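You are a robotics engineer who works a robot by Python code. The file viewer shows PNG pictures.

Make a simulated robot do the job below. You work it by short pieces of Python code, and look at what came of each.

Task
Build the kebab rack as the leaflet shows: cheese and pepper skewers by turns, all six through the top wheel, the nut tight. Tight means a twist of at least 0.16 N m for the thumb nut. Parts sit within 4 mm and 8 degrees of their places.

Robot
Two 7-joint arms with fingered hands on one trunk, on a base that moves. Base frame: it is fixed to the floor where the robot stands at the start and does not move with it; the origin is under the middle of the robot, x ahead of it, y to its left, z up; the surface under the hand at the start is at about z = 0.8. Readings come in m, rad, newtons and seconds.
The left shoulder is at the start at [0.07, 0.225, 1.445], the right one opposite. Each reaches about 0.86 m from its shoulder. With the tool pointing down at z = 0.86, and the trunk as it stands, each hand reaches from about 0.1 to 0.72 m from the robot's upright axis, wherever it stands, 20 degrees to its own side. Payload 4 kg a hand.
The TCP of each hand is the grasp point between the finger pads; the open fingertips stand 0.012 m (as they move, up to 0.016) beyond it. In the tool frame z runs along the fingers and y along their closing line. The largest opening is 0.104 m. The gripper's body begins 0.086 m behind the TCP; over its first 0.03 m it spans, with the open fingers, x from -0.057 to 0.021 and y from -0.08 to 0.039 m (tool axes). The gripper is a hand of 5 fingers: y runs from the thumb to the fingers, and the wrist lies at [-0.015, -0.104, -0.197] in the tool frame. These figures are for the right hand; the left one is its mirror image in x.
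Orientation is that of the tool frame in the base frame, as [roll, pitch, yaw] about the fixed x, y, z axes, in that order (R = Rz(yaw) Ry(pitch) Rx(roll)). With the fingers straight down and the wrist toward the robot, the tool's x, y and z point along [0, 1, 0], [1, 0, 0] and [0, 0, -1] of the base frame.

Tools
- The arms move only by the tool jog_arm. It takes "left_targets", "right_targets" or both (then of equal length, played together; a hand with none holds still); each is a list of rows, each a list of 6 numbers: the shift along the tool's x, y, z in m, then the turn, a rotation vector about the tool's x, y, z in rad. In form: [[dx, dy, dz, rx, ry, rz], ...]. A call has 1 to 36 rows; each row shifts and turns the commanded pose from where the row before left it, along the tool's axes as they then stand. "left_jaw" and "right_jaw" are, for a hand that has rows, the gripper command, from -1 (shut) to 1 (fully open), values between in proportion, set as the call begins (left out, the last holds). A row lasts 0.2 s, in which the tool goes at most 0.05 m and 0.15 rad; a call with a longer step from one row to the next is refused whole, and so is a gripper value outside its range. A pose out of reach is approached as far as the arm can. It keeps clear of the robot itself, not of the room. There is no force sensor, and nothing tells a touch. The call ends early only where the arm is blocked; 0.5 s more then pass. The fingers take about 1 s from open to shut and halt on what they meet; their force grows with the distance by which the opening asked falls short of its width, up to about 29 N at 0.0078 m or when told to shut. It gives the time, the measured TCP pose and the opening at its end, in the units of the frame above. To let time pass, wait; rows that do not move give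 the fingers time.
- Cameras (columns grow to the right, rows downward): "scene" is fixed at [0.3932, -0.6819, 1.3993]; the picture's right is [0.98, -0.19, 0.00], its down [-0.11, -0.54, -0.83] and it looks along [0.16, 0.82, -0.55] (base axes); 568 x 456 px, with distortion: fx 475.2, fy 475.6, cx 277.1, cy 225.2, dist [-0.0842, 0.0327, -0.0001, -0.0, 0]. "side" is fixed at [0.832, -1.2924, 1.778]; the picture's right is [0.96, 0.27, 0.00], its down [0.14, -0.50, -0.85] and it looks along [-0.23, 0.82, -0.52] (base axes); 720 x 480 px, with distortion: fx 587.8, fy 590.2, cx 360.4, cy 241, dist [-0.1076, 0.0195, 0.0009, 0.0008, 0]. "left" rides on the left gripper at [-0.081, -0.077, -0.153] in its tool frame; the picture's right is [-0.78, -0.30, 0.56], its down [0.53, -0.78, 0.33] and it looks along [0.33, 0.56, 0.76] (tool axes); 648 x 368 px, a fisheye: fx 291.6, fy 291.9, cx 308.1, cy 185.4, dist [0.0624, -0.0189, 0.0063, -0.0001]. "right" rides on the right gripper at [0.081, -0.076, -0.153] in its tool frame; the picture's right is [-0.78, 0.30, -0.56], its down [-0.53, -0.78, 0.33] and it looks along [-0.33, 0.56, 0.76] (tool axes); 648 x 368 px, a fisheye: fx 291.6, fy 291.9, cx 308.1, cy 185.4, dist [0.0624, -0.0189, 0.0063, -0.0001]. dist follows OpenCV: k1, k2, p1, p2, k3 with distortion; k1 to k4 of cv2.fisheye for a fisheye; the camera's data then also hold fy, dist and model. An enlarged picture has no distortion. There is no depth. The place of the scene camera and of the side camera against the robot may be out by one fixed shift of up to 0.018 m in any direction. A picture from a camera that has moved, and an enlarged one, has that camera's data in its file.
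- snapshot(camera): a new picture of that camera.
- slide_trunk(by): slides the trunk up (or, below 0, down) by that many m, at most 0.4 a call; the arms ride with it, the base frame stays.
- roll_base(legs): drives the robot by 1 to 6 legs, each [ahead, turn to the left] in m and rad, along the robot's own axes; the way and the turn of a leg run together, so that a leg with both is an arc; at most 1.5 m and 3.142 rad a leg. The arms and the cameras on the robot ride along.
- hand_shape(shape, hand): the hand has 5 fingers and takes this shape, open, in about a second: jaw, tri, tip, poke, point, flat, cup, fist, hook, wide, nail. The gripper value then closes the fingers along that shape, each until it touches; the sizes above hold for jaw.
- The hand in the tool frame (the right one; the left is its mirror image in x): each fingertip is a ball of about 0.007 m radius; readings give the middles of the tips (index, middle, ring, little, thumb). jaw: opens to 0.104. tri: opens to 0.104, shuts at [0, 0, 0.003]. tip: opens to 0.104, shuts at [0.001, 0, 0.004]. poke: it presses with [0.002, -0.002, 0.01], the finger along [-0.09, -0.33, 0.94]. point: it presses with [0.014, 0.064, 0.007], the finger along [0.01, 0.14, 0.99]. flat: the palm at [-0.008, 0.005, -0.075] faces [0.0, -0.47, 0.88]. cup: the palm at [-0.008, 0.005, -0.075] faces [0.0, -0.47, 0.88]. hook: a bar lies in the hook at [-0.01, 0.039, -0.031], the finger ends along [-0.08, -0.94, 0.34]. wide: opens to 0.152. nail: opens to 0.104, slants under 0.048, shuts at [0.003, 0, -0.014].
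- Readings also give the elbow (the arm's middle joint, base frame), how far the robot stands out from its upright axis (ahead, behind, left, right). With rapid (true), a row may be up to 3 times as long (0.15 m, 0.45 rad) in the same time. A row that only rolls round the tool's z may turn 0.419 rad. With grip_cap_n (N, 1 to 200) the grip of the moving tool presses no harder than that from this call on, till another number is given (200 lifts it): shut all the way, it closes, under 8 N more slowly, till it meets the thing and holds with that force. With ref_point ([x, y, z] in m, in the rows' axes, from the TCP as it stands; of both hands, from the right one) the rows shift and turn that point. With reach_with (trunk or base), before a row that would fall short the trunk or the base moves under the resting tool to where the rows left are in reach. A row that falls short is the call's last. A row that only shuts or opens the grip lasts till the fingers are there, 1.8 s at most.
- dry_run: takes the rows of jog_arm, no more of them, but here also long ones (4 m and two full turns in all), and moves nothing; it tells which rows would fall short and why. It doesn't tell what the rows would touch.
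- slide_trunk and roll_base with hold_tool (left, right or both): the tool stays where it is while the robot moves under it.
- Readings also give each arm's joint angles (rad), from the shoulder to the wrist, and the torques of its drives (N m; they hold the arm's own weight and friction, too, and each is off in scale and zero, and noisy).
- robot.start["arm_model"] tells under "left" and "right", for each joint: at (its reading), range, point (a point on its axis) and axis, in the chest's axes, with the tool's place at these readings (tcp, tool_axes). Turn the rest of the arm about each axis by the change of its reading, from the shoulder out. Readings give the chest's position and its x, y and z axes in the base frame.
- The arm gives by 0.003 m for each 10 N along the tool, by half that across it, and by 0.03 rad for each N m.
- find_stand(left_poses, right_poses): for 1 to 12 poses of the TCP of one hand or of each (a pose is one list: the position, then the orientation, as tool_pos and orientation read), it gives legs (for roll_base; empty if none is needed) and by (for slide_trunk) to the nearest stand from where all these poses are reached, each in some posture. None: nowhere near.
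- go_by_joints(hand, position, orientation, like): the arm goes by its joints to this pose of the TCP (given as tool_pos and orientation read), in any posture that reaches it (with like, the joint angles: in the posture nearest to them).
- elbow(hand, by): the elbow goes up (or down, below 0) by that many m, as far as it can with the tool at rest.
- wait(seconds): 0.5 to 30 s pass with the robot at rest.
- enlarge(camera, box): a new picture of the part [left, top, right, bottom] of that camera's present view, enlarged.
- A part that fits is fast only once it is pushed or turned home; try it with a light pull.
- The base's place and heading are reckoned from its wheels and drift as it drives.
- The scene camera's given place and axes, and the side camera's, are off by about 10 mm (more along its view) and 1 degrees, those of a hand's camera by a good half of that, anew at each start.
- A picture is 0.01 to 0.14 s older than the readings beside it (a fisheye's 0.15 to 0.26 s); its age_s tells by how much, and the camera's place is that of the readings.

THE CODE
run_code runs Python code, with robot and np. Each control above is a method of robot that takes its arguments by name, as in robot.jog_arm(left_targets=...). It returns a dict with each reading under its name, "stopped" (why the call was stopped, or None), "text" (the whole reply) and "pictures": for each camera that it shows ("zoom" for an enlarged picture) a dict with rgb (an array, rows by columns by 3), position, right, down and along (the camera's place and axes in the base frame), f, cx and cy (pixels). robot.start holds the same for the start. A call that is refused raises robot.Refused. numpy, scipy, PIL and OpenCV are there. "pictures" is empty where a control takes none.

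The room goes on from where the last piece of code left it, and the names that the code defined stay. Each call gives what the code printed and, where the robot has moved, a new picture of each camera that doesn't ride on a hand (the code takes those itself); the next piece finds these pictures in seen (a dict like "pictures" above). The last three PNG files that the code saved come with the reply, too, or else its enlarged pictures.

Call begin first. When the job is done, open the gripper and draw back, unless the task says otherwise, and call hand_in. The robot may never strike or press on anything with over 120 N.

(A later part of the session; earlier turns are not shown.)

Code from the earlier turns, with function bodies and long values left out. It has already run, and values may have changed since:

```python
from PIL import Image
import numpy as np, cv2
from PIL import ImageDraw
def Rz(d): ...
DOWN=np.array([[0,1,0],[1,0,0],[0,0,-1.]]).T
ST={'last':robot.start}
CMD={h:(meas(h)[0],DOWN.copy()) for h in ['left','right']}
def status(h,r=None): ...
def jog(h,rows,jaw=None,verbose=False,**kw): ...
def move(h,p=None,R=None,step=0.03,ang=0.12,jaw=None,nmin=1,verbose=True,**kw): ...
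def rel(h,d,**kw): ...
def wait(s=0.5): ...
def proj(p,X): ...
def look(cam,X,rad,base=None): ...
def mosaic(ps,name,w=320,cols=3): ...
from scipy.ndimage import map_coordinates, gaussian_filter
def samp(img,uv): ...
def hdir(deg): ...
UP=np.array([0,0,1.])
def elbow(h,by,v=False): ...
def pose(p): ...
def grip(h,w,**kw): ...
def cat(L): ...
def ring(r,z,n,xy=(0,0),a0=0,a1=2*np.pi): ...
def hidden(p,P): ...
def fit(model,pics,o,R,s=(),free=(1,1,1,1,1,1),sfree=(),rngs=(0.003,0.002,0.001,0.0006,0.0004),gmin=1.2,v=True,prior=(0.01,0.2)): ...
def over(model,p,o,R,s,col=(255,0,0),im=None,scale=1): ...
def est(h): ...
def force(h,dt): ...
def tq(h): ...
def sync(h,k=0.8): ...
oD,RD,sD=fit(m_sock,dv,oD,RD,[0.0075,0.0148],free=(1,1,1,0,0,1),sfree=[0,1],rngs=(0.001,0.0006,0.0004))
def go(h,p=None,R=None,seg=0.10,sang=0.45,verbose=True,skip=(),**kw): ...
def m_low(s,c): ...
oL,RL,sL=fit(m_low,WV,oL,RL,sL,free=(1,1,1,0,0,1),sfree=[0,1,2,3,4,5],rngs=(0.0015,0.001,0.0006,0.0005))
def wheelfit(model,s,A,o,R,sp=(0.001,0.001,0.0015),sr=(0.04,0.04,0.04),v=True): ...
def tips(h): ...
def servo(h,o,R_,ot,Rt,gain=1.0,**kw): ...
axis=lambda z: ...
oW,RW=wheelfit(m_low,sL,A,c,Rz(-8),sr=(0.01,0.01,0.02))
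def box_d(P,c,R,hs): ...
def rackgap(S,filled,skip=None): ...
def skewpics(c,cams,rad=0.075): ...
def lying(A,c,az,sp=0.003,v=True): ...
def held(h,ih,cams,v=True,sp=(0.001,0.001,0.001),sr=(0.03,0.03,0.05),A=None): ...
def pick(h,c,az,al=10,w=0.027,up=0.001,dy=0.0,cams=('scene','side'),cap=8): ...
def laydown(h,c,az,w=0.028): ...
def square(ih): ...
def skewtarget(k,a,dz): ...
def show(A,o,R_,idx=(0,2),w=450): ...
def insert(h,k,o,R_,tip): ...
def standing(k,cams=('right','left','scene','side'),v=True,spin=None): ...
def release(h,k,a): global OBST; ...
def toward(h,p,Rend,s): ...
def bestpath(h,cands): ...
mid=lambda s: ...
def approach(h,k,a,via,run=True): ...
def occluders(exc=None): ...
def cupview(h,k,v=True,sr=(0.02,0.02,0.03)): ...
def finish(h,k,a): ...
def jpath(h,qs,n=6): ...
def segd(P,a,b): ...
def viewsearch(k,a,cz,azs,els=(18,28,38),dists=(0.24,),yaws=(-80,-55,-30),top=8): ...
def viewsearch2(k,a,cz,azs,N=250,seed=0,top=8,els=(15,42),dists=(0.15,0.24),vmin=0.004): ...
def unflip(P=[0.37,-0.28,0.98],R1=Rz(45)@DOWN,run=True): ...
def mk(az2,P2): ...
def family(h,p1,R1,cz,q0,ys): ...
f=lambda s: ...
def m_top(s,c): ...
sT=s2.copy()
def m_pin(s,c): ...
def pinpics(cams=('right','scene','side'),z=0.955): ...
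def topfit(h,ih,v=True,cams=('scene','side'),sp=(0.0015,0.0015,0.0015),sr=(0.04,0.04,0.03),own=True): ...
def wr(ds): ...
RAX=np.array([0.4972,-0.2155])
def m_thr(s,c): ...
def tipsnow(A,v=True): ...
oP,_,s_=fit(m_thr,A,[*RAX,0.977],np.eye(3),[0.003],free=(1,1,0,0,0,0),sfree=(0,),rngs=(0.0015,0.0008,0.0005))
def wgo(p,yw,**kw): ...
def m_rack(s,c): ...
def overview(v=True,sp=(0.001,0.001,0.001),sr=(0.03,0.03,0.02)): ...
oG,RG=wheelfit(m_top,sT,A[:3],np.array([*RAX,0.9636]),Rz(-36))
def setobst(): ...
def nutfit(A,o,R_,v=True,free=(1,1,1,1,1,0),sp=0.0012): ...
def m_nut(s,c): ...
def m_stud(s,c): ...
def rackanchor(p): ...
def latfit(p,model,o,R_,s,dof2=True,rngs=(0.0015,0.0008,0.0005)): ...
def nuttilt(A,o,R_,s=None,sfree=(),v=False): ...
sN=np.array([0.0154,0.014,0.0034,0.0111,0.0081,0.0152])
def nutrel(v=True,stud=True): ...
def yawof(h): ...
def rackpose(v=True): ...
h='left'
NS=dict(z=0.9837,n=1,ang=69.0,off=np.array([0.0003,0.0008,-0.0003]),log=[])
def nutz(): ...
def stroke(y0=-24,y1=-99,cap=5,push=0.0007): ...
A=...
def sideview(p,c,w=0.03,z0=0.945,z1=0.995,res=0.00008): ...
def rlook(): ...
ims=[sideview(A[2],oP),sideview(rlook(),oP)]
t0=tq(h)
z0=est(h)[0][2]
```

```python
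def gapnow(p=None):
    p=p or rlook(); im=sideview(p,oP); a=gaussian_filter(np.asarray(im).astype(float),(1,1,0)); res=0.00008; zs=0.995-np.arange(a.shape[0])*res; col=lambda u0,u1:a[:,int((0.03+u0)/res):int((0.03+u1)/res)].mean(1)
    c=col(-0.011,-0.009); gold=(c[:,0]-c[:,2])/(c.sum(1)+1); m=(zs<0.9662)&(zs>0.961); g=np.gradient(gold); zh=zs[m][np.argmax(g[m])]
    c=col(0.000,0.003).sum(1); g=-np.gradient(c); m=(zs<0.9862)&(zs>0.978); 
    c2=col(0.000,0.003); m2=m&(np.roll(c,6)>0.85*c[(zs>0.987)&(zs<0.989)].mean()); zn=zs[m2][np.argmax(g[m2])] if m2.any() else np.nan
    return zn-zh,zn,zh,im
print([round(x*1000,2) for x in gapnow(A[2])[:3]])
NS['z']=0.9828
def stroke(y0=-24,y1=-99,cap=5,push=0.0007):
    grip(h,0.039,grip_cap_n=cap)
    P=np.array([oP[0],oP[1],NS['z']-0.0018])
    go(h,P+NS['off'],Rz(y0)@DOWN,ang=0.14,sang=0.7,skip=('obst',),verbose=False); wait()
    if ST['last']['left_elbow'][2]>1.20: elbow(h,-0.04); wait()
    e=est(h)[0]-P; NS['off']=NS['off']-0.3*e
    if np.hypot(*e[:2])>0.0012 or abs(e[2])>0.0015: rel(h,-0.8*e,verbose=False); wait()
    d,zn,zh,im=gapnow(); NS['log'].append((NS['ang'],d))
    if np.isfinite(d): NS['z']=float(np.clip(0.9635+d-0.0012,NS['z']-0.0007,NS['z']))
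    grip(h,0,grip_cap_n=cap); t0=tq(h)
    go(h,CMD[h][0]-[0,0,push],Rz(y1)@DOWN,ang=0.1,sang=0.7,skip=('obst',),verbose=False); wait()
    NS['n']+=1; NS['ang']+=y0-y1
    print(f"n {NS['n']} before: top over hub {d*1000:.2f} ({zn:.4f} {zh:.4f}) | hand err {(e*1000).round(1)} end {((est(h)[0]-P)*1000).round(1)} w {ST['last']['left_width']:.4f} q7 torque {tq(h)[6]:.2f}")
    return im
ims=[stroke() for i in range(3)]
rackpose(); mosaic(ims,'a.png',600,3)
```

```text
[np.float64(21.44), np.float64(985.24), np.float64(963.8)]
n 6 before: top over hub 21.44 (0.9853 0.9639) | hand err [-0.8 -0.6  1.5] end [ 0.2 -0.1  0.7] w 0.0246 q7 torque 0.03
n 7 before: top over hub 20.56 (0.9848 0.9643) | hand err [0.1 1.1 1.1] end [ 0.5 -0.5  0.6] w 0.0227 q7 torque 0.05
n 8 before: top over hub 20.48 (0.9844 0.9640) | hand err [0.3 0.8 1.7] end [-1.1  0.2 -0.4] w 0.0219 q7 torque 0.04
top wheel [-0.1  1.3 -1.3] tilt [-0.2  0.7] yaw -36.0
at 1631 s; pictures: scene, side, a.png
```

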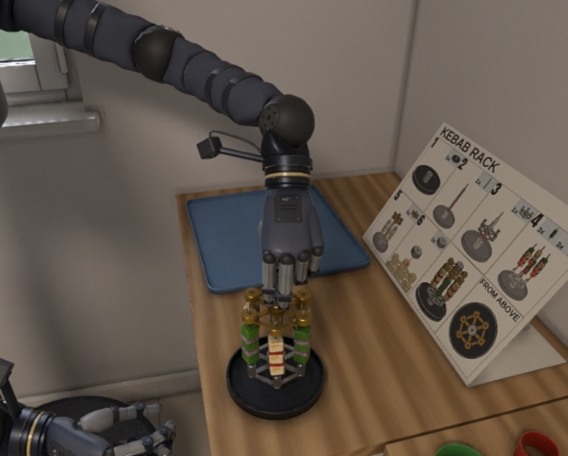

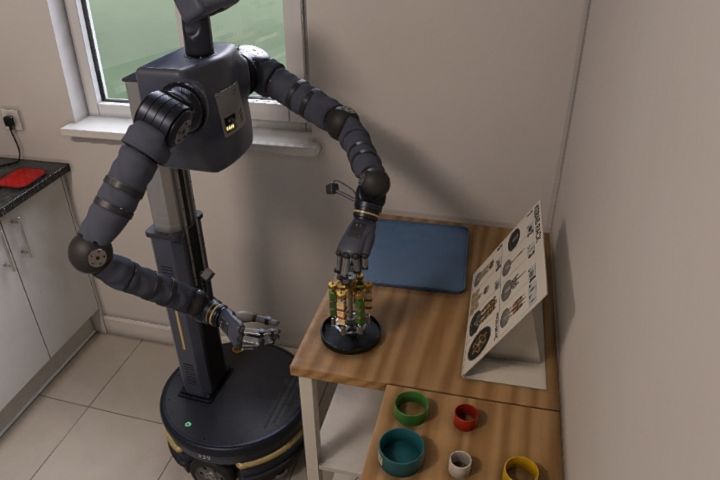

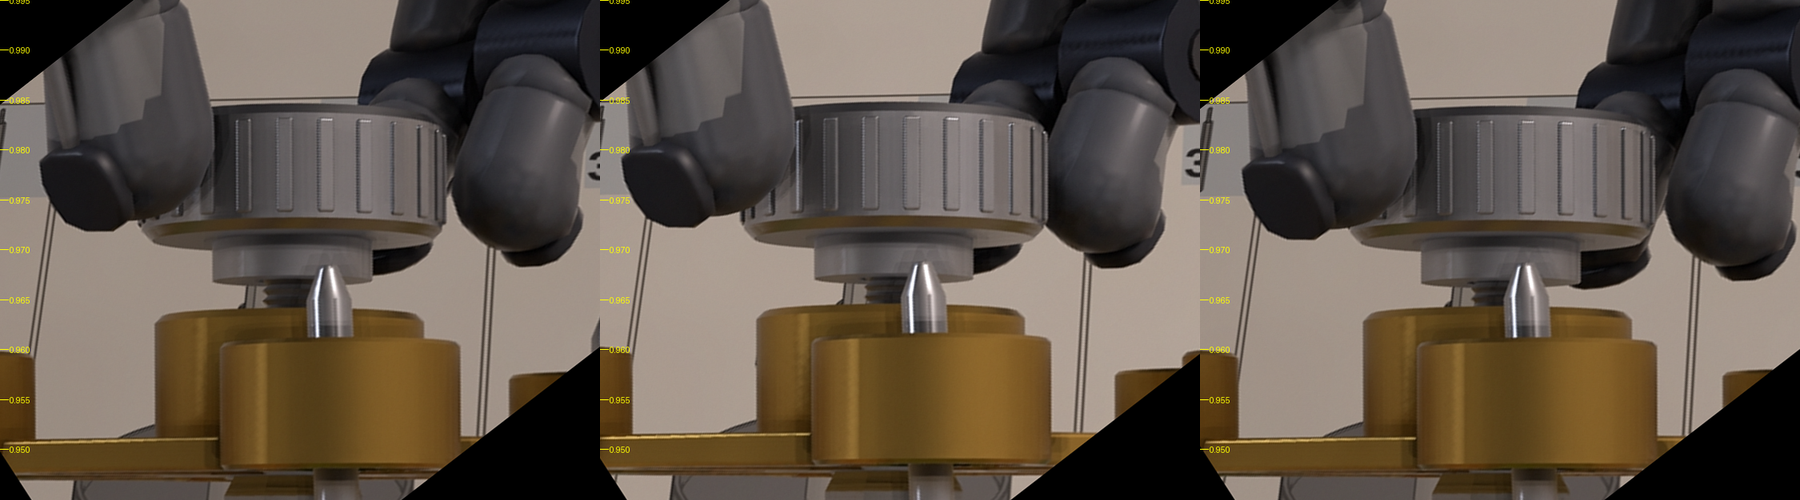

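```python
ims=[]
for i in range(8):
    NS['z']-=0.00012; ims.append(stroke())
rackpose(); print(NS['z']); mosaic([ims[1],ims[4],ims[7]],'a.png',600,3)
```

```text
n 9 before: top over hub 20.24 (0.9841 0.9639) | hand err [ 0.7 -0.7  0.8] end [-0.6 -0.5  1.7] w 0.0221 q7 torque 0.01
n 10 before: top over hub 20.00 (0.9840 0.9640) | hand err [ 0.5 -1.7  0.4] end [-0.2  0.9  0.6] w 0.0230 q7 torque 0.02
n 11 before: top over hub 19.76 (0.9836 0.9639) | hand err [ 0.  -0.4  1.5] end [-0.5 -0.9  0. ] w 0.0218 q7 torque 0.00
n 12 before: top over hub 19.52 (0.9833 0.9638) | hand err [-0.9  0.1  1.1] end [ 0.2 -0.6  1.5] w 0.0220 q7 torque 0.06
n 13 before: top over hub 19.36 (0.9832 0.9639) | hand err [1.  0.7 0.7] end [-0.8 -0.2  1.4] w 0.0226 q7 torque 0.06
n 14 before: top over hub 19.20 (0.9832 0.9640) | hand err [-0.3 -1.3  3.6] end [-0.   0.4 -0.4] w 0.0216 q7 torque 0.04
n 15 before: top over hub 18.96 (0.9827 0.9637) | hand err [ 0.4 -0.2  1.4] end [-0.1  0.1  1.6] w 0.0228 q7 torque 0.05
n 16 before: top over hub 18.72 (0.9828 0.9641) | hand err [0.3 0.2 1.2] end [-0.6  0.6  2.2] w 0.0235 q7 torque 0.13
top wheel [-0.2  0.3 -0.5] tilt [ 0.2 -0.4] yaw -35.2
0.9810200000000001
at 1727 s; pictures: scene, side, a.png
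```

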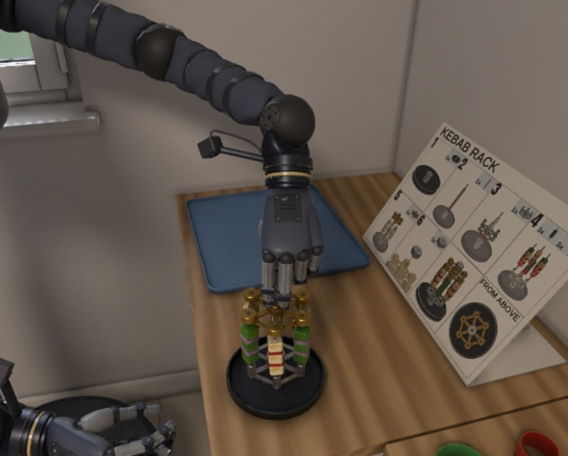

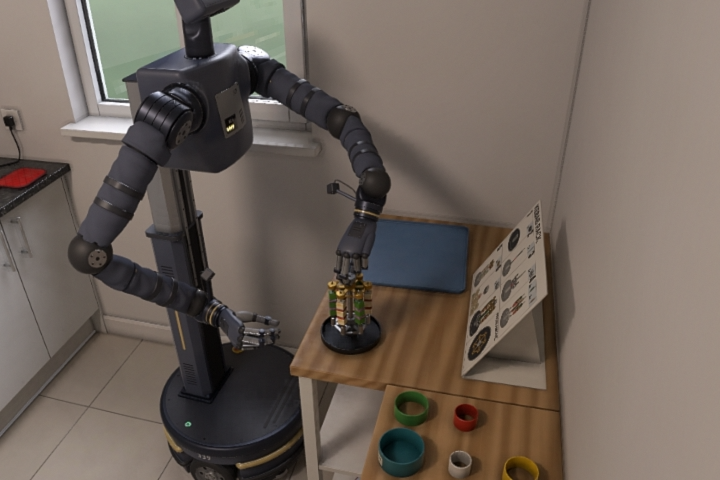

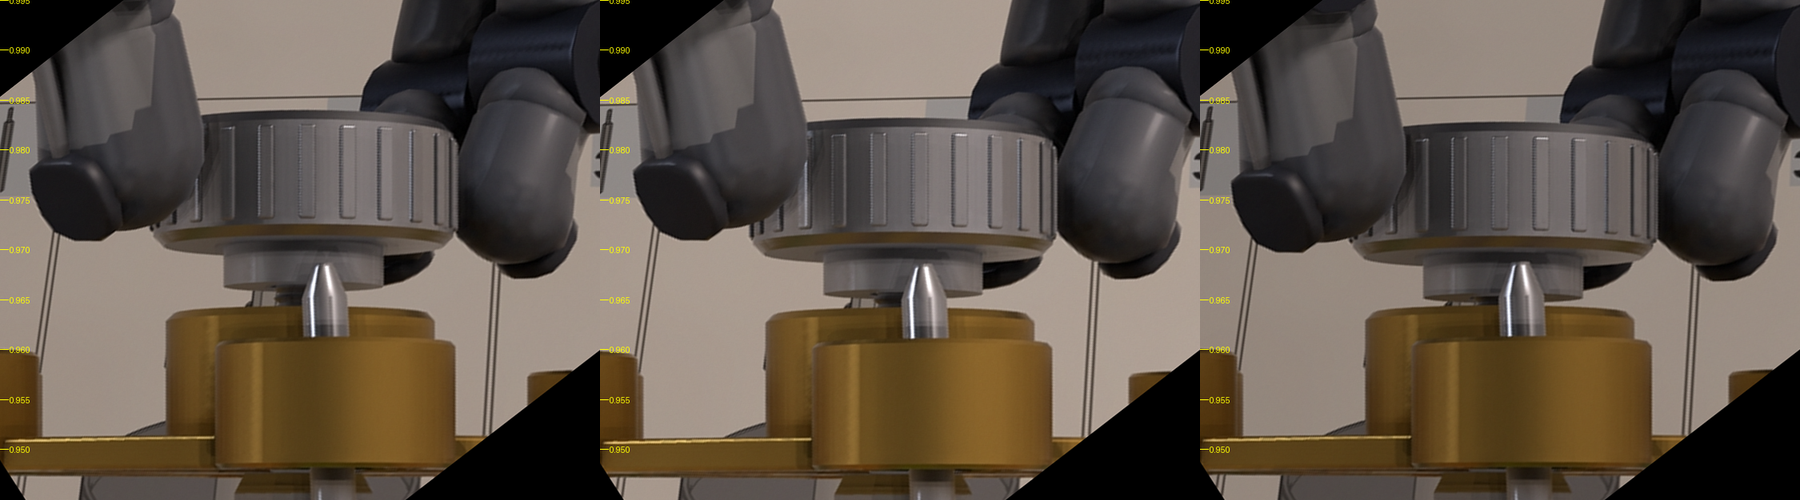

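```python
def m_dish(s,c):
    "origin: centre of the rim's top. s: outer r, inner r, foot z"
    c=np.array(c); a=np.arctan2(c[1],c[0]); return cat([ring(s[0],0,40,(0,0),a+0.9,a+2.4),ring(s[0],0,40,(0,0),a-2.4,a-0.9),ring(s[0],s[2],30,(0,0),a-1.2,a+1.2)])
def basepose(v=True):
    A=[look('scene',oD,0.1),look('side',oD,0.12)]
    for p in A: p['hands']=p['hands']+[occluders()]
    o,R_,_=fit(m_low,A,oW,RW,sL,free=(1,1,0,0,0,1),rngs=(0.002,0.001,0.0006),v=False)
    if v: print('lower wheel',((o-oW)*1000).round(1),'yaw',round(np.degrees(np.arctan2(R_[1,0],R_[0,0])),1))
    return o,R_,A
o,R_,A=basepose()
ims=[]; ds=[]
for i in range(6):
    NS['z']-=0.00012; ims.append(stroke()); ds.append(NS['log'][-1][1])
    if len(ds)>2 and ds[-3]-ds[-1]<0.00018: break
rackpose(); o,R_,A=basepose(); print(NS['z']); mosaic([ims[1],ims[-2],ims[-1]],'a.png',600,3)
mosaic([over(m_low,p,o,R_,sL) for p in A],'b.png',700,2)
```

```text
lower wheel [ 0.1 -0.1 -0. ] yaw -6.1
n 17 before: top over hub 18.48 (0.9828 0.9644) | hand err [0.5 1.2 1.1] end [ 0.4 -0.4  1. ] w 0.0249 q7 torque 0.09
n 18 before: top over hub 18.32 (0.9825 0.9642) | hand err [-0.6  0.1  3.4] end [-0.2  0.  -0.9] w 0.0254 q7 torque 0.06
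n 19 before: top over hub 18.08 (0.9825 0.9644) | hand err [ 0.5 -1.4  2.7] end [ 0.1  0.8 -0.7] w 0.0239 q7 torque 0.05
n 20 before: top over hub 17.92 (0.9822 0.9643) | hand err [1.1 0.  0.5] end [0.1 0.7 0.5] w 0.0219 q7 torque 0.01
n 21 before: top over hub 17.68 (0.9820 0.9644) | hand err [ 0.  -0.5  1.1] end [ 0.4 -0.2  1.7] w 0.0223 q7 torque 0.08
n 22 before: top over hub 17.68 (0.9824 0.9647) | hand err [ 1.3 -0.5  1.1] end [-1.9  0.9  1.1] w 0.0227 q7 torque -0.04
top wheel [-0.5  1.6 -1.3] tilt [-1.8 -0.3] yaw -36.0
lower wheel [ 0.4  0.1 -0. ] yaw -6.7
0.9798600000000001
at 1796 s; pictures: scene, side, a.png, b.png
```

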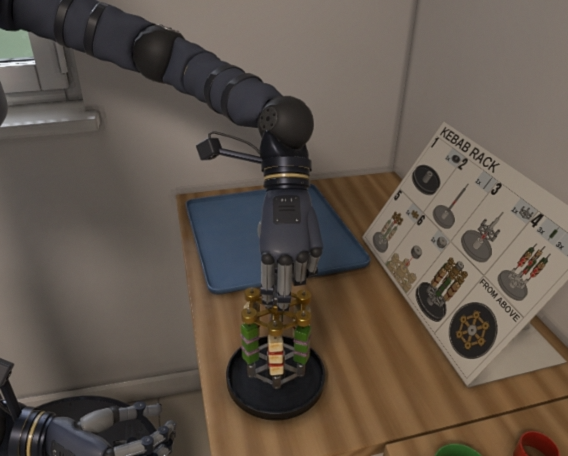

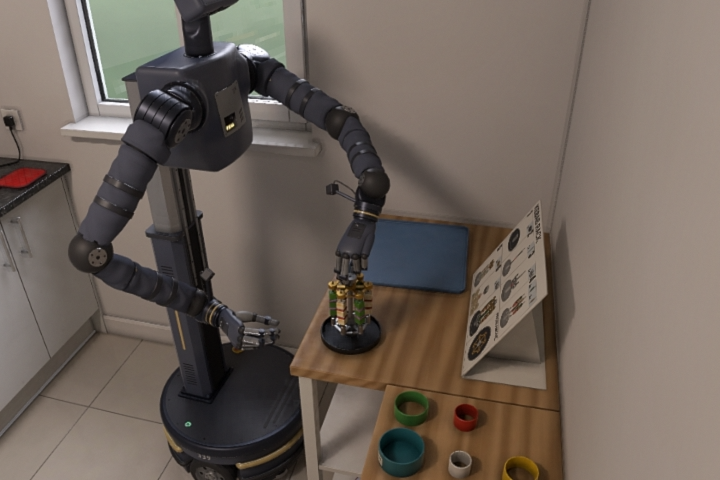

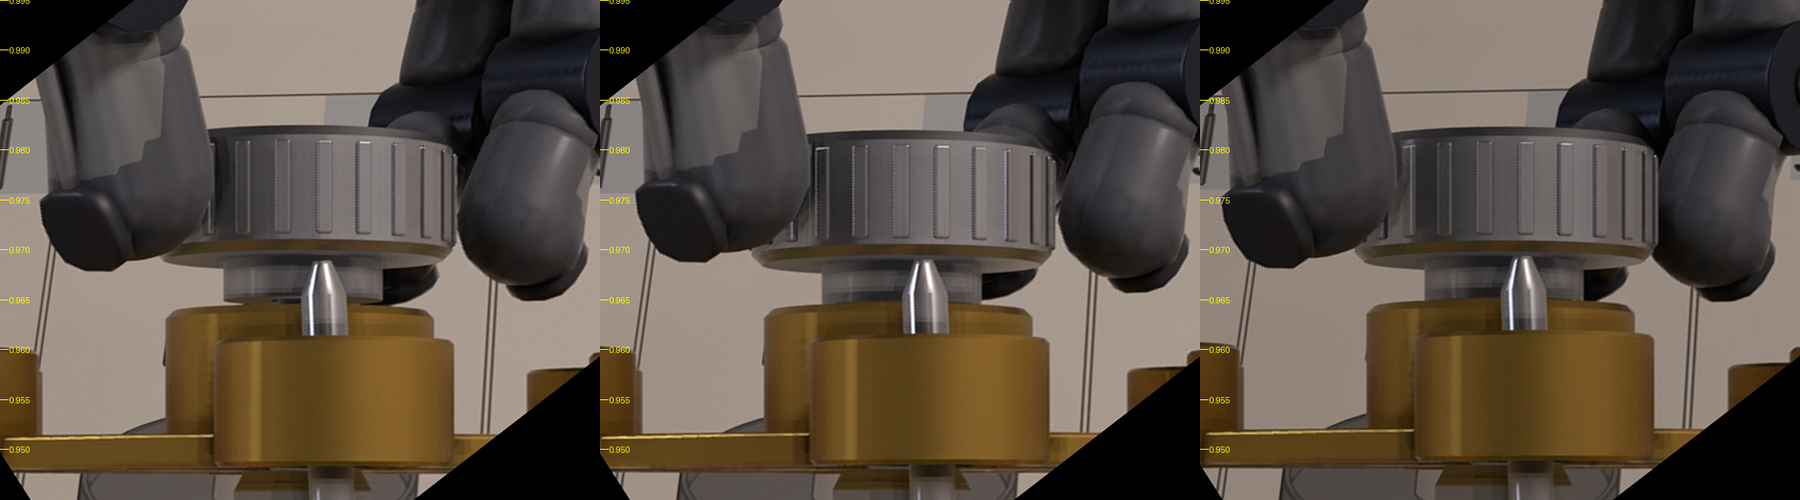

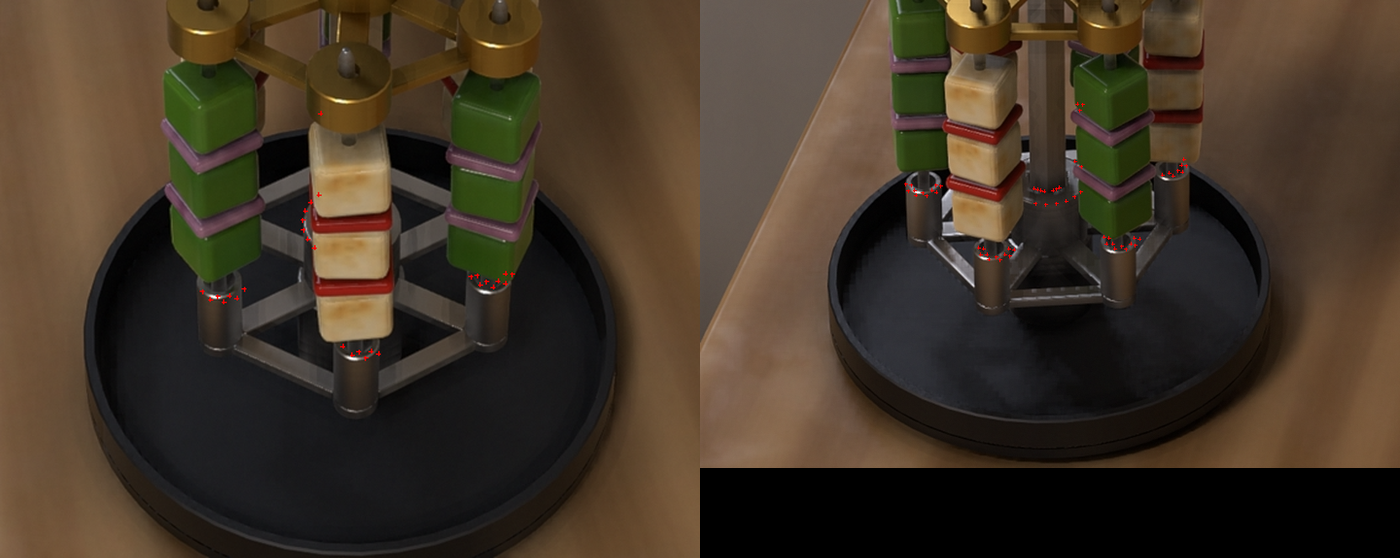

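```python
h='left'; NS['z']=0.9795
def knurl(p=None):
    "angle of the knurl (mod 15 deg) from the low camera"
    p=p or rlook(); c=np.array([oP[0],oP[1],NS['z']]); c,u=latfit(p,m_nut,c,np.eye(3),sN,rngs=(0.0025,0.0012,0.0006)); oc=pose(p)[0]; a0=np.degrees(np.arctan2(*(oc-c)[1::-1]))
    az=a0+np.arange(-52.5,52.5,0.25); Z=c[2]-np.linspace(0.003,0.008,12); P=np.array([[c[0]+0.0153*np.cos(np.radians(a)),c[1]+0.0153*np.sin(np.radians(a)),z] for a in az for z in Z])
    V=samp(p['rgb'].astype(float),proj(p,P)).reshape(len(az),len(Z),3).mean(2); ok=~hidden(p,P).reshape(len(az),len(Z)).any(1)
    g=np.abs(np.gradient(V.mean(1)))/(V.mean(1)+10); g=np.minimum(g,np.percentile(g,95)); w=gaussian_filter(ok.astype(float),6)*ok*np.hanning(len(az))**0.5
    if w.sum()<20: return np.nan,0
    g=(g-np.average(g,weights=w))*w; f=(g*np.exp(1j*np.radians(az)*24)).sum(); return np.degrees(np.angle(f))/24,abs(f)/np.abs(g).sum()
def yawnow(): R=est(h)[1]; return np.degrees(np.arctan2(R[1,1],R[0,1]))
def regrip(y0=-24,cap=None):
    grip(h,0.039,grip_cap_n=5); P=np.array([oP[0],oP[1]-0.0005,NS['z']-0.0022])
    go(h,P+NS['off'],Rz(y0)@DOWN,ang=0.14,sang=0.7,skip=('obst',),verbose=False); wait()
    if ST['last']['left_elbow'][2]>1.20: elbow(h,-0.04); wait()
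    for i in range(2):
        e=est(h)[0]-P
        if np.hypot(*e[:2])>0.001 or abs(e[2])>0.001: rel(h,-0.8*e,verbose=False); wait()
    if cap:
        grip(h,0,grip_cap_n=6); wait()
        for c in [c for c in (10,14,18,22) if c<cap]+[cap]: jog(h,[[0]*6]*2,jaw=-1,grip_cap_n=c)
        wait(); print('grip',cap,tips(h),'hand',((est(h)[0]-P)*1000).round(1))
regrip(); B=[]
for i in range(8):
    move(h,None,Rz(-5)@CMD[h][1],verbose=False,nmin=2); wait(); B.append(tq(h)); 
    if i%2==0: print(round(yawnow(),1),tq(h).round(2),np.round(knurl(),2))
B=np.array(B); print('q7 free',B[:,6].mean().round(3),B[:,6].std().round(3)); Q7=B[:,6].mean()
def turn(n,step=5,lim=0.33):
    k0,_=knurl(); kk=0; y0=yawnow(); out=[]
    for i in range(n):
        move(h,None,Rz(-step)@CMD[h][1],verbose=False,nmin=2); wait(); t=tq(h); k,s=knurl(); kk+=(k-k0+10)%15-10; k0=k
        _,Rt,_=rackpose(False); _,Rl,_=basepose(False); M=(t[6]-Q7)/0.88; out.append(M)
        print(f"hand {yawnow()-y0:6.1f} nut {kk:6.1f} ({s:.2f}) top wheel {np.degrees(np.arctan2(Rt[1,0],Rt[0,0])):.1f} low wheel {np.degrees(np.arctan2(Rl[1,0],Rl[0,0])):.1f} twist {-M:.2f}",tips(h))
        if len(out)>1 and -np.mean(out[-2:])>lim: break
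regrip(cap=10); turn(8); mosaic([sideview(rlook(),oP),look('left',[*RAX,0.972],0.04)],'a.png',600,2)
```

```text
-29.7 [15.49 -4.29  6.72  2.94 -0.66  0.34  0.05] [2.93 0.31]
-39.8 [15.44 -3.12  7.01  2.88 -0.53  0.46  0.04] [4.38 0.28]
-49.8 [15.89 -3.61  7.13  2.78 -0.4   0.54  0.05] [3.23 0.28]
-59.6 [16.16 -3.1   7.23  2.8  -0.31  0.68  0.08] [3.24 0.28]
q7 free 0.056 0.012
grip 10 [ -8.4  17.7   3.7   9.2  18.    4.   -0.5 -21.1   3.3] hand [-0.   0.2 -0.4]
hand   -4.9 nut   -0.9 (0.36) top wheel -35.4 low wheel -6.7 twist 0.05 [ -9.3  18.2   4.4   9.9  16.6   4.4  -1.  -20.9   2.6]
hand  -10.0 nut   -1.1 (0.31) top wheel -35.4 low wheel -6.6 twist 0.03 [ -8.6  16.7   4.1   9.9  16.6   4.4  -2.8 -19.7   2.9]
hand  -14.8 nut   -0.8 (0.27) top wheel -35.1 low wheel -6.8 twist -0.00 [ -9.1  17.6   3.6   9.9  16.6   4.4  -0.5 -19.9   3.6]
hand  -19.8 nut   -0.2 (0.19) top wheel -35.3 low wheel -6.5 twist 0.06 [ -9.1  17.6   3.6   9.9  16.6   4.4  -0.5 -19.9   3.6]
hand  -24.6 nut   -2.6 (0.27) top wheel -34.8 low wheel -6.7 twist 0.10 [ -9.1  17.6   3.6   9.   15.4   3.9  -0.5 -19.9   3.6]
hand  -29.7 nut   -5.8 (0.27) top wheel -35.2 low wheel -6.7 twist 0.10 [ -9.1  17.6   3.6   9.   15.4   3.9  -0.5 -19.9   3.6]
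hand  -34.7 nut   -7.3 (0.27) top wheel -35.4 low wheel -6.5 twist 0.11 [ -9.1  17.6   3.6   9.6  15.1   3.8  -0.5 -19.9   3.6]
hand  -39.9 nut   -7.5 (0.28) top wheel -35.3 low wheel -6.8 twist -0.00 [ -9.1  17.6   3.6   9.1  15.8   2.5   2.4 -18.9   2.2]
at 1829 s; pictures: scene, side, a.png
```

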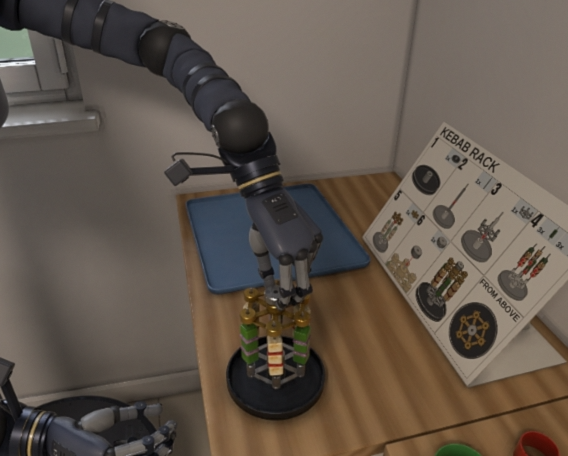

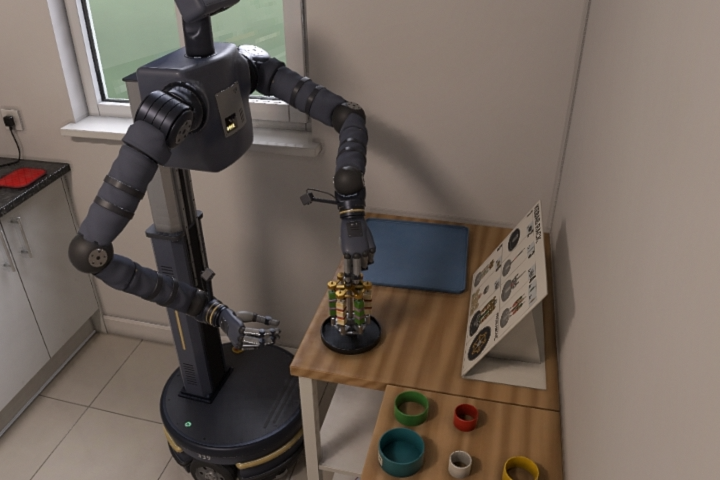

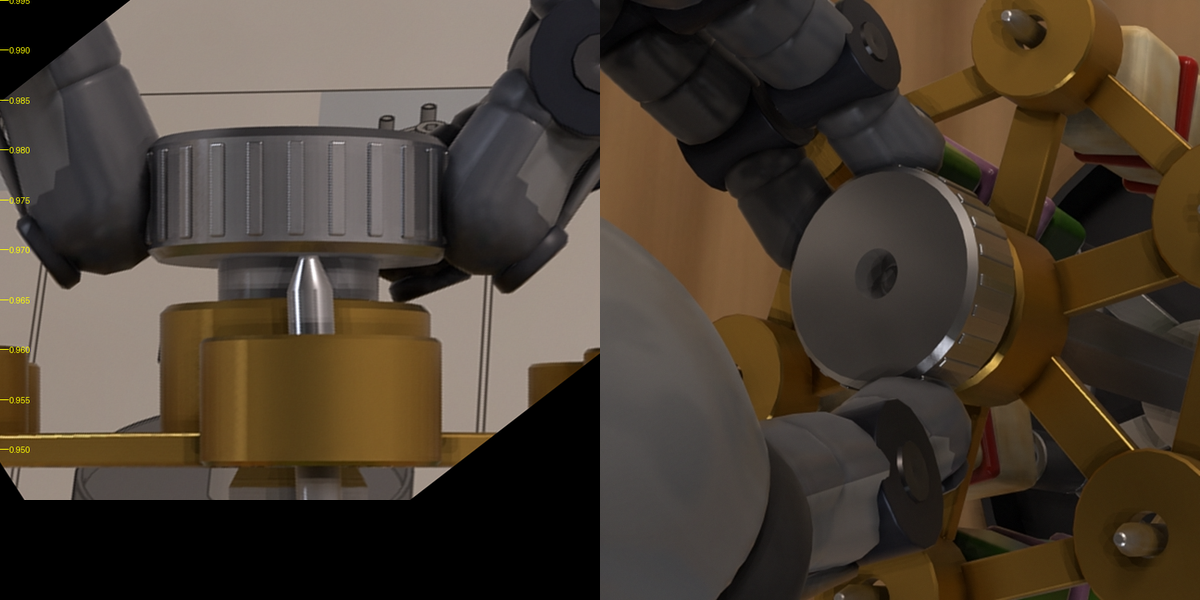

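```python
regrip(cap=18); turn(9); mosaic([sideview(rlook(),oP),look('left',[*RAX,0.972],0.04)],'a.png',600,2)
```

```text
grip 18 [ -9.4  14.2   3.6   8.6  15.5   4.1  -0.2 -21.5   2.6] hand [ 0.8 -0.4 -0.2]
hand   -4.8 nut   -0.6 (0.36) top wheel -35.3 low wheel -6.9 twist 0.12 [ -9.1  16.3   4.2   9.6  16.3   3.   -0.8 -20.    3.1]
hand   -9.9 nut    0.2 (0.40) top wheel -35.7 low wheel -6.8 twist 0.12 [ -8.7  15.1   3.2  10.   17.3   4.1  -0.8 -20.    3.1]
hand  -14.6 nut    0.6 (0.33) top wheel -35.4 low wheel -7.0 twist 0.19 [ -9.8  15.7   3.7   7.9  15.7   3.9   2.8 -20.2   2.5]
hand  -19.7 nut    0.0 (0.30) top wheel -35.1 low wheel -6.9 twist 0.09 [ -9.5  16.4   4.4   8.7  15.5   4.8   1.7 -20.6   2.6]
hand  -24.5 nut   -0.3 (0.27) top wheel -35.4 low wheel -6.9 twist 0.04 [ -9.   17.2   3.    8.5  14.1   3.6  -0.5 -19.7   3.8]
hand  -29.5 nut   -0.0 (0.26) top wheel -35.5 low wheel -6.8 twist 0.01 [ -9.   17.2   3.    8.5  14.1   3.6  -2.4 -19.6   2.3]
hand  -34.6 nut   -3.3 (0.27) top wheel -35.2 low wheel -6.8 twist 0.13 [ -9.   17.2   3.    8.5  14.9   3.9  -1.1 -19.4   2.4]
hand  -40.1 nut  -11.3 (0.28) top wheel -36.3 low wheel -6.3 twist -0.14 [-11.1  14.2   5.    8.3   4.5   0.7  10.9  -8.7  -1.1]
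hand  -44.9 nut  -12.3 (0.21) top wheel -35.9 low wheel -6.0 twist 0.04 [-7.8  2.   2.2 11.9  5.2  4.2  6.4  1.4 -1.4]
at 1853 s; pictures: scene, side, a.png
```

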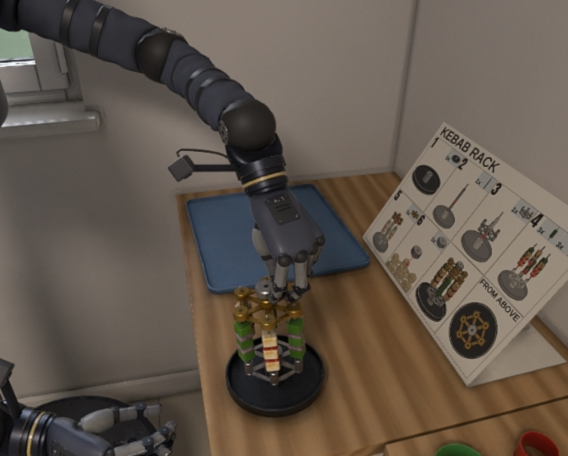

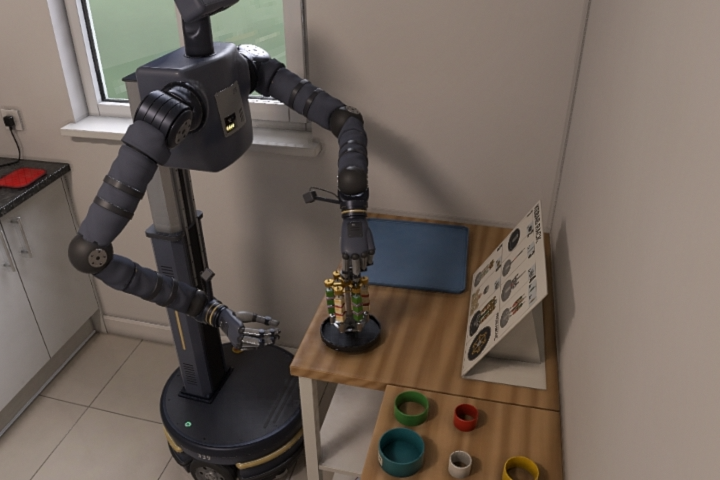

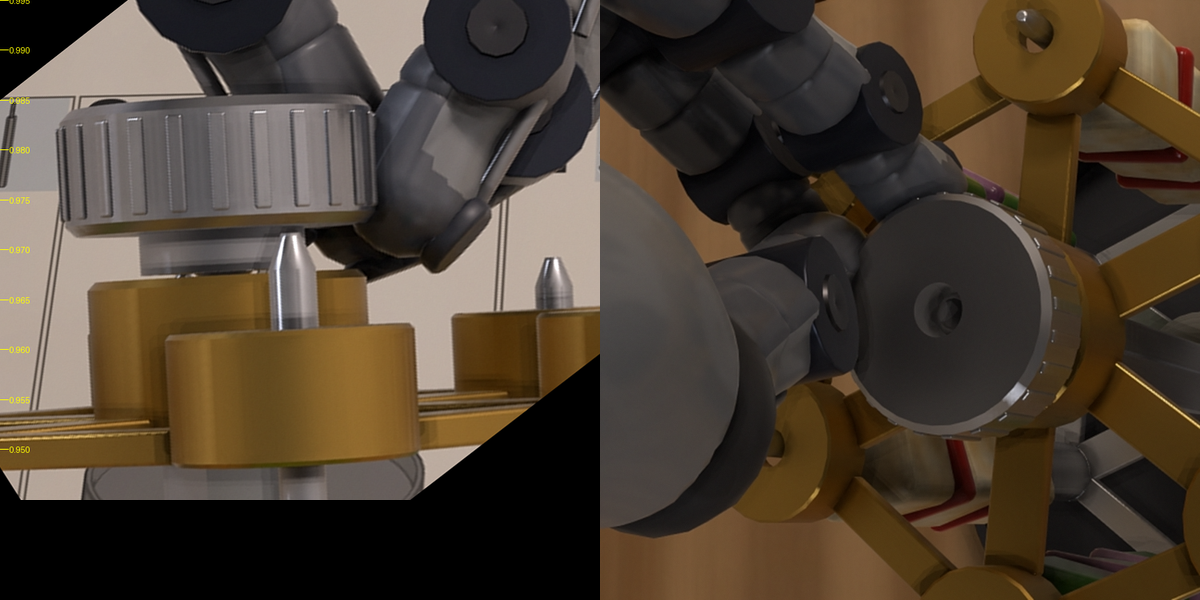

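```python
X=np.array([0.485,-0.211,0.965]); A=[look('left',X,0.065),look('scene',X,0.075),look('side',X,0.09),look('right',X,0.07)]
o,R_=wheelfit(m_top,sT,A[:3],X,Rz(-36),sp=(0.004,0.004,0.002),sr=(0.06,0.06,0.06)); print(o,(o-oG)*1000,np.degrees(R_[:2,2]).round(1),np.degrees(np.arctan2(R_[1,0],R_[0,0])))
print(status('left'),tips('left')); pe,Re=est('left'); print((pe+np.array(ST['last']['left_fingertips'])@Re.T).round(4))
mosaic([over(m_top,A[1],o,R_,sT),look('scene',[0.49,-0.215,0.87],0.13),look('side',[0.49,-0.215,0.87],0.17),look('right',[0.49,-0.215,0.88],0.11)],'a.png',650,2)
```

```text
fit ['74/228:0.18', '112/228:0.14', '73/228:0.23']
[ 0.4848 -0.2089  0.9691] [-11.8401   5.7476   5.5876] [-4.   3.5] -40.003199771417606
left t=1852.6 p=[ 0.4983 -0.2196  0.9796] err_mm=[ 2.4 -5.7 14.5] rot_deg=[-0.26  0.27 -0.66] w=0.0001 q=[ 1.17 -0.08 -1.52  1.2   1.12 -0.86  0.1 ] [-7.8  2.   2.2 11.9  5.2  4.2  6.4  1.4 -1.4]
[[ 0.4918 -0.224   0.9775]
 [ 0.5113 -0.2202  0.9754]
 [ 0.5209 -0.2063  1.0439]
 [ 0.5312 -0.2011  1.0497]
 [ 0.5049 -0.2185  0.981 ]]
at 1853 s; pictures: a.png
```

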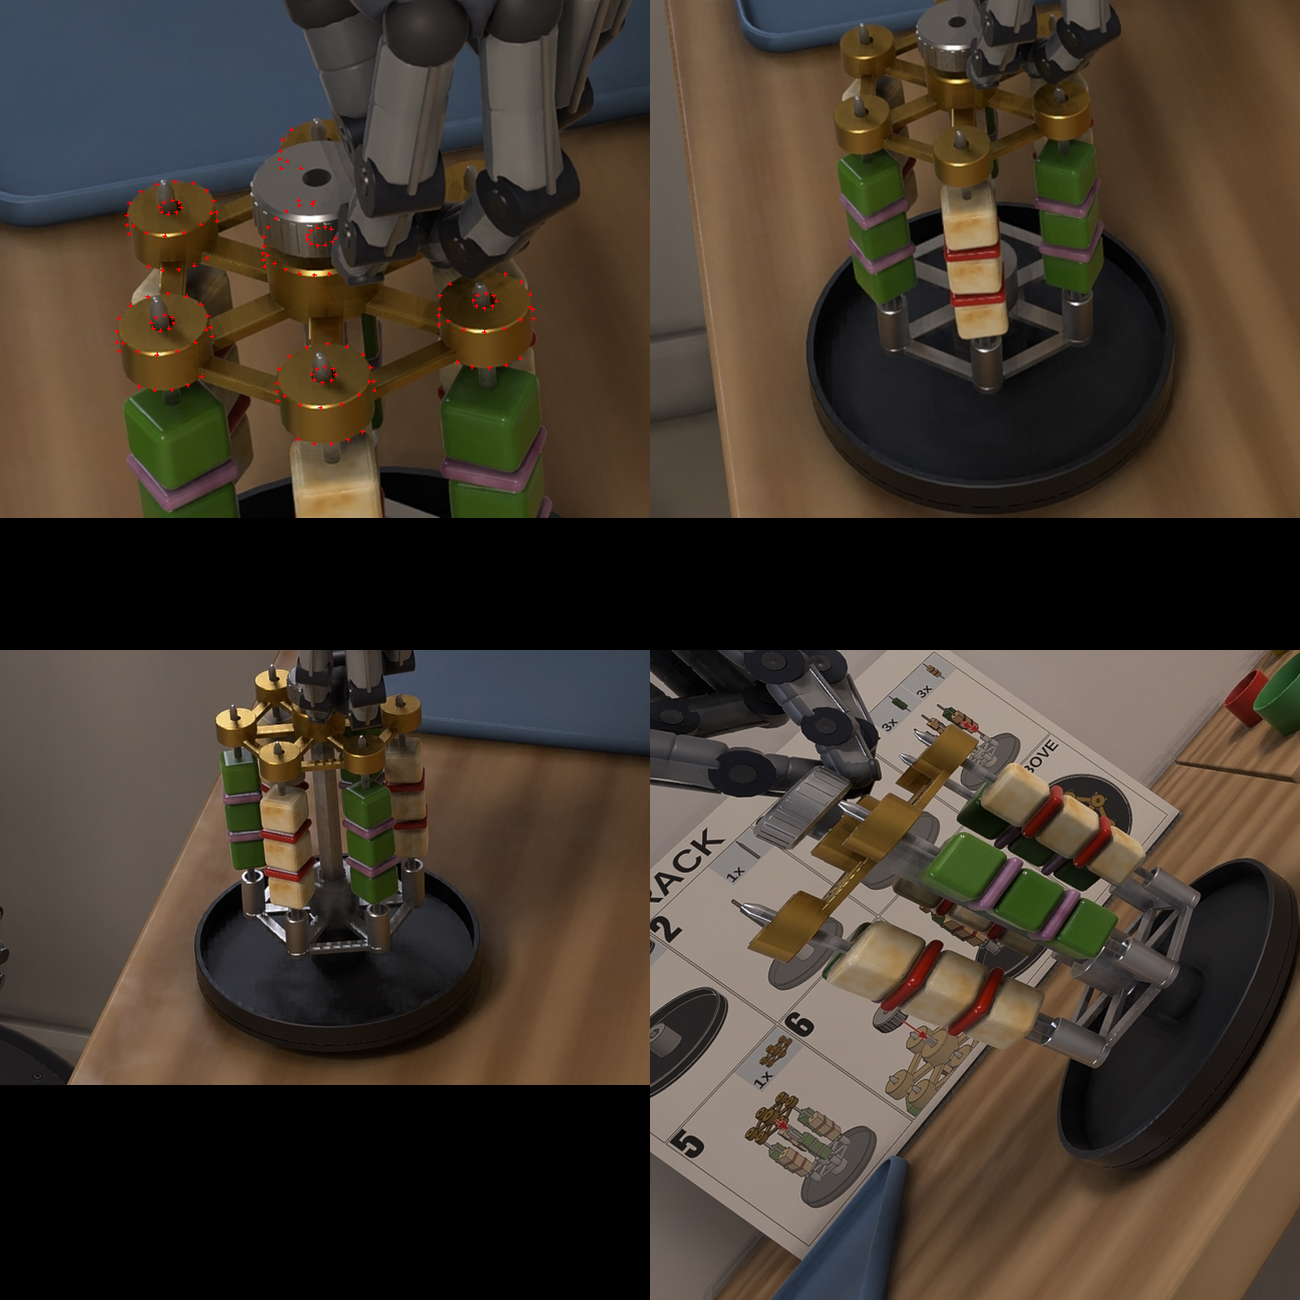

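```python
h='left'; print('force against the free stroke',force(h,tq(h)-B[-1]).round(2),NS['off'])
CMD[h]=(est(h)[0],CMD[h][1])
for i in range(6):
    rel(h,0.003*hdir(-30),step=0.001,verbose=False); wait()
    X=o.copy(); A=[look('scene',X,0.075),look('side',X,0.09),look('left',X,0.065)]
    o,R_=wheelfit(m_top,sT,A,X+0.002*hdir(-30)*(np.hypot(*(o-oG)[:2])>0.003),R_,sp=(0.002,0.002,0.0015),sr=(0.03,0.03,0.03),v=False); print(((o-oG)*1000).round(1),np.degrees(R_[:2,2]).round(1),round(np.degrees(np.arctan2(R_[1,0],R_[0,0])),1),tips(h),est(h)[0])
mosaic([over(m_top,A[0],o,R_,sT),A[2],look('side',[0.49,-0.215,0.87],0.17),look('right',[0.49,-0.215,0.88],0.11)],'a.png',650,2)
```

```text
force against the free stroke [ 6.43 -4.36  3.38 -0.2   0.02  0.04] [-0.0005  0.0021 -0.0096]
[-9.4  7.6  2.8] [-3.4  3.1] -40.5 [-6.9  2.2  3.  11.8  3.6  3.6  6.4  1.4 -1.4] [ 0.5008 -0.2201  0.9786]
[-7.   7.7  0.9] [-2.5  2.7] -40.4 [-6.6  1.8  1.4 11.8  3.6  3.6  6.4  1.4 -1.4] [ 0.5029 -0.2203  0.9781]
[-5.3  5.1  1.3] [-1.9  2.3] -40.3 [-6.6  1.8  1.4 11.8  3.6  3.6  4.8  0.6 -0.7] [ 0.5052 -0.2236  0.9781]
[-3.8  3.4  0.2] [-1.3  1.7] -40.2 [-6.6  1.8  1.4 11.8  3.6  3.6  4.3  0.1 -0.7] [ 0.5074 -0.2252  0.9771]
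[-3.1  2.9  0.2] [-0.9  1.6] -40.2 [-6.7  0.4  1.2 12.9  3.5  3.3  4.3  0.1 -0.7] [ 0.5081 -0.2268  0.9762]
[-2.4  3.6 -0.4] [-0.6  1.5] -40.0 [-6.7  0.4  1.2 12.9  3.5  3.3  2.4  0.2 -1.2] [ 0.5089 -0.2259  0.9775]
at 1861 s; pictures: scene, side, a.png
```

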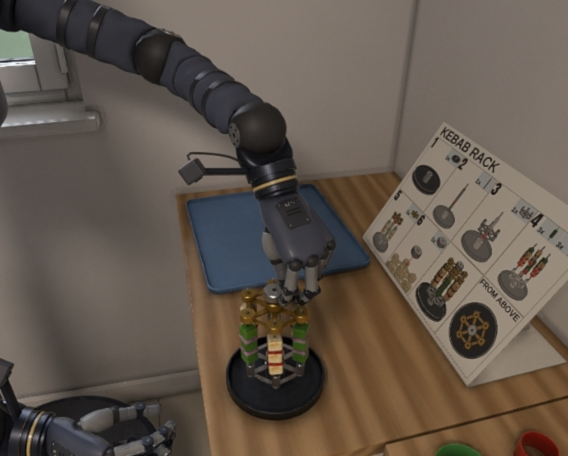

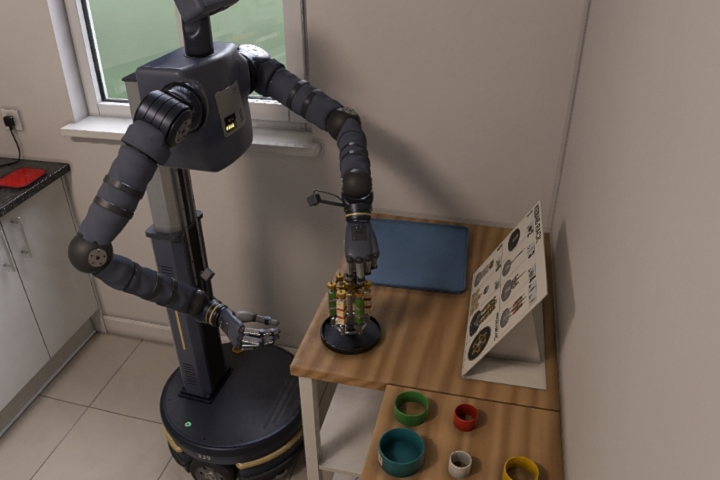

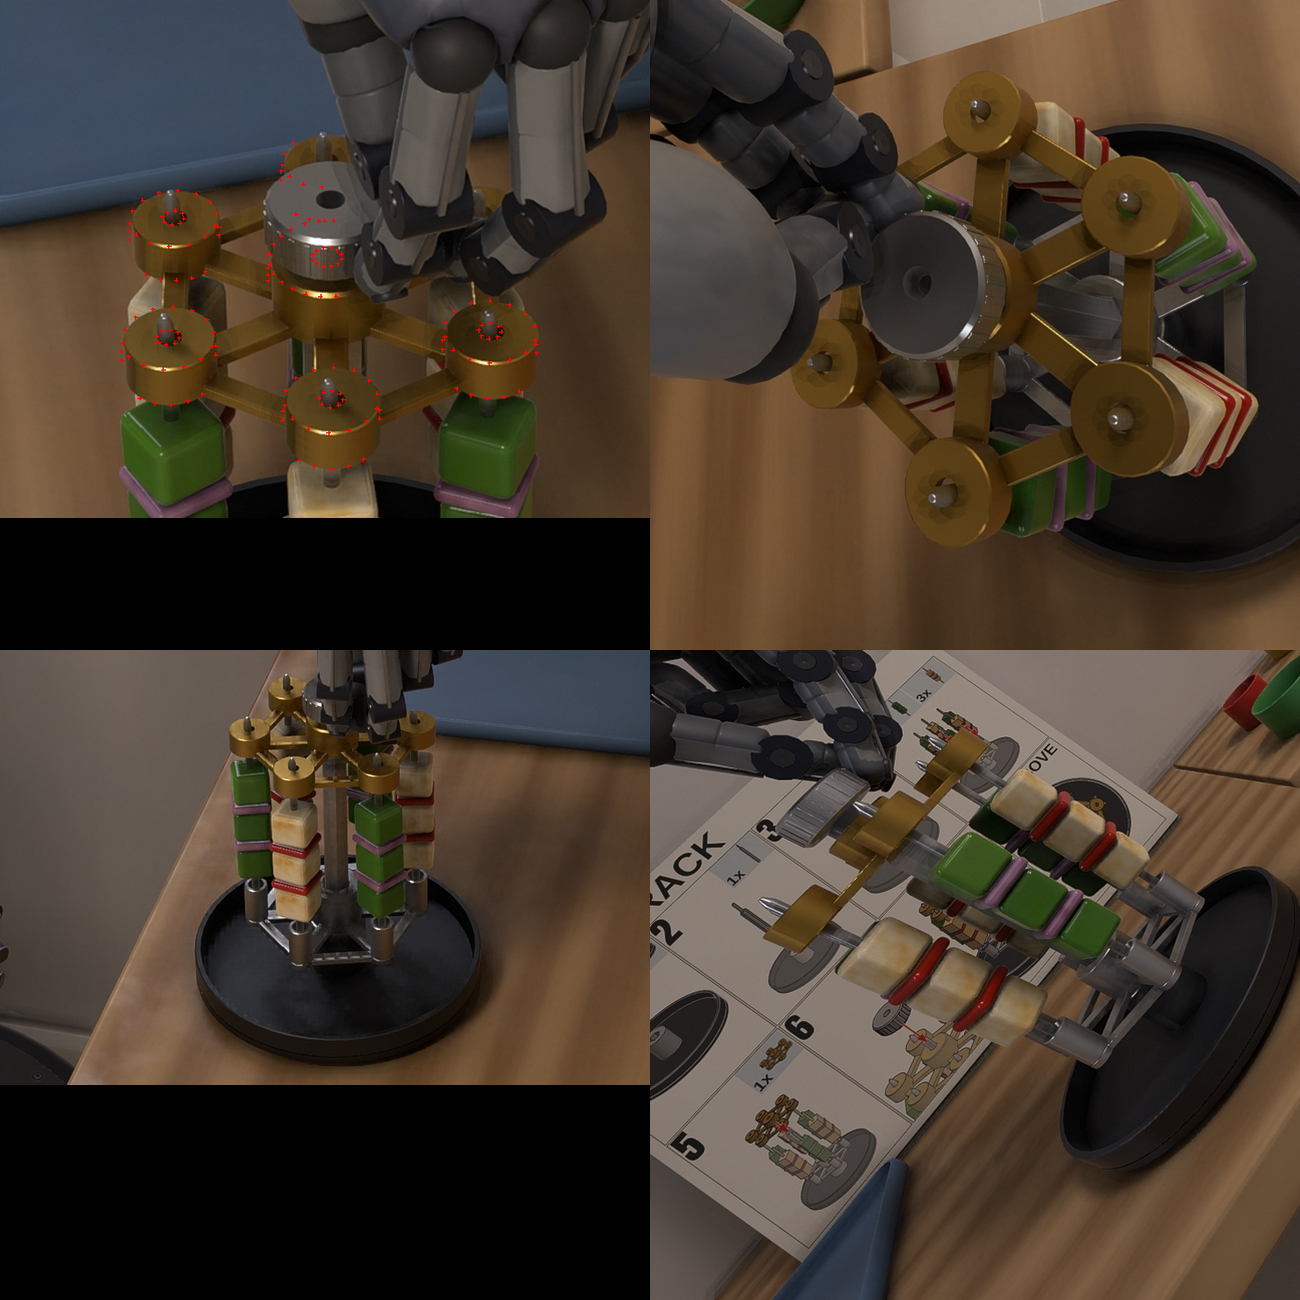

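```python
h='left'; print('force',force(h,tq(h)-B[-1]).round(2))
for i in range(4):
    rel(h,[0.0004,-0.0003,0.003],step=0.001,verbose=False); wait()
    A=[look('scene',o,0.075),look('side',o,0.09),look('left',o,0.065)]
    o,R_=wheelfit(m_top,sT,A,o,R_,sp=(0.0015,0.0015,0.001),sr=(0.02,0.02,0.02),v=False); print(((o-oG)*1000).round(1),np.degrees(R_[:2,2]).round(1),round(np.degrees(np.arctan2(R_[1,0],R_[0,0])),1),tips(h),est(h)[0],force(h,tq(h)-B[-1])[:3].round(1))
rel(h,[0,0,0.03],step=0.005,verbose=False); grip(h,0.039,grip_cap_n=6); wait(); sync(h,1.0)
A=[look('scene',o,0.075),look('side',o,0.09),look('left',o,0.065)]
o,R_=wheelfit(m_top,sT,A,o,R_); print(((o-oG)*1000).round(1),np.degrees(R_[:2,2]).round(1),round(np.degrees(np.arctan2(R_[1,0],R_[0,0])),1))
p=look('right',[o[0],o[1],0.972],0.03)
mosaic([look('scene',[0.495,-0.215,0.89],0.14),look('side',[0.495,-0.215,0.88],0.17),look('right',[0.49,-0.215,0.89],0.11),sideview(p,o)],'a.png',650,2)
```

```text
force [-0.03 -1.34  1.34 -0.06 -0.17  0.16]
[-2.3  3.  -0.1] [-0.7  1.5] -40.4 [-6.7  0.4  1.2 12.9  3.5  3.3  2.4  0.2 -1.2] [ 0.5122 -0.2263  0.98  ] [ 1.6 -0.6  0.3]
[-2.3  2.3  0.3] [-0.7  1.4] -40.4 [-6.7  0.4  1.2 12.9  3.5  3.3  2.4  0.2 -1.2] [ 0.513  -0.2269  0.9827] [1.4 0.4 0.7]
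[-2.3  2.2  0.2] [-0.6  1.4] -40.3 [-7.3  2.2  2.6  8.3  1.8  4.2  1.9 -1.5  0.4] [ 0.5123 -0.2268  0.985 ] [0.4 1.3 1.2]
[-2.3  2.2  0.1] [-0.7  1.3] -40.3 [-8.  -1.4  1.7  6.9  3.   3.8  0.7  1.4 -0.2] [ 0.513  -0.2274  0.989 ] [0.1 0.5 1.2]
fit ['144/228:0.16', '148/228:0.13', '141/228:0.16']
[-2.3  2.8 -0.3] [-0.7  1.3] -40.3
at 1871 s; pictures: scene, side, a.png
```

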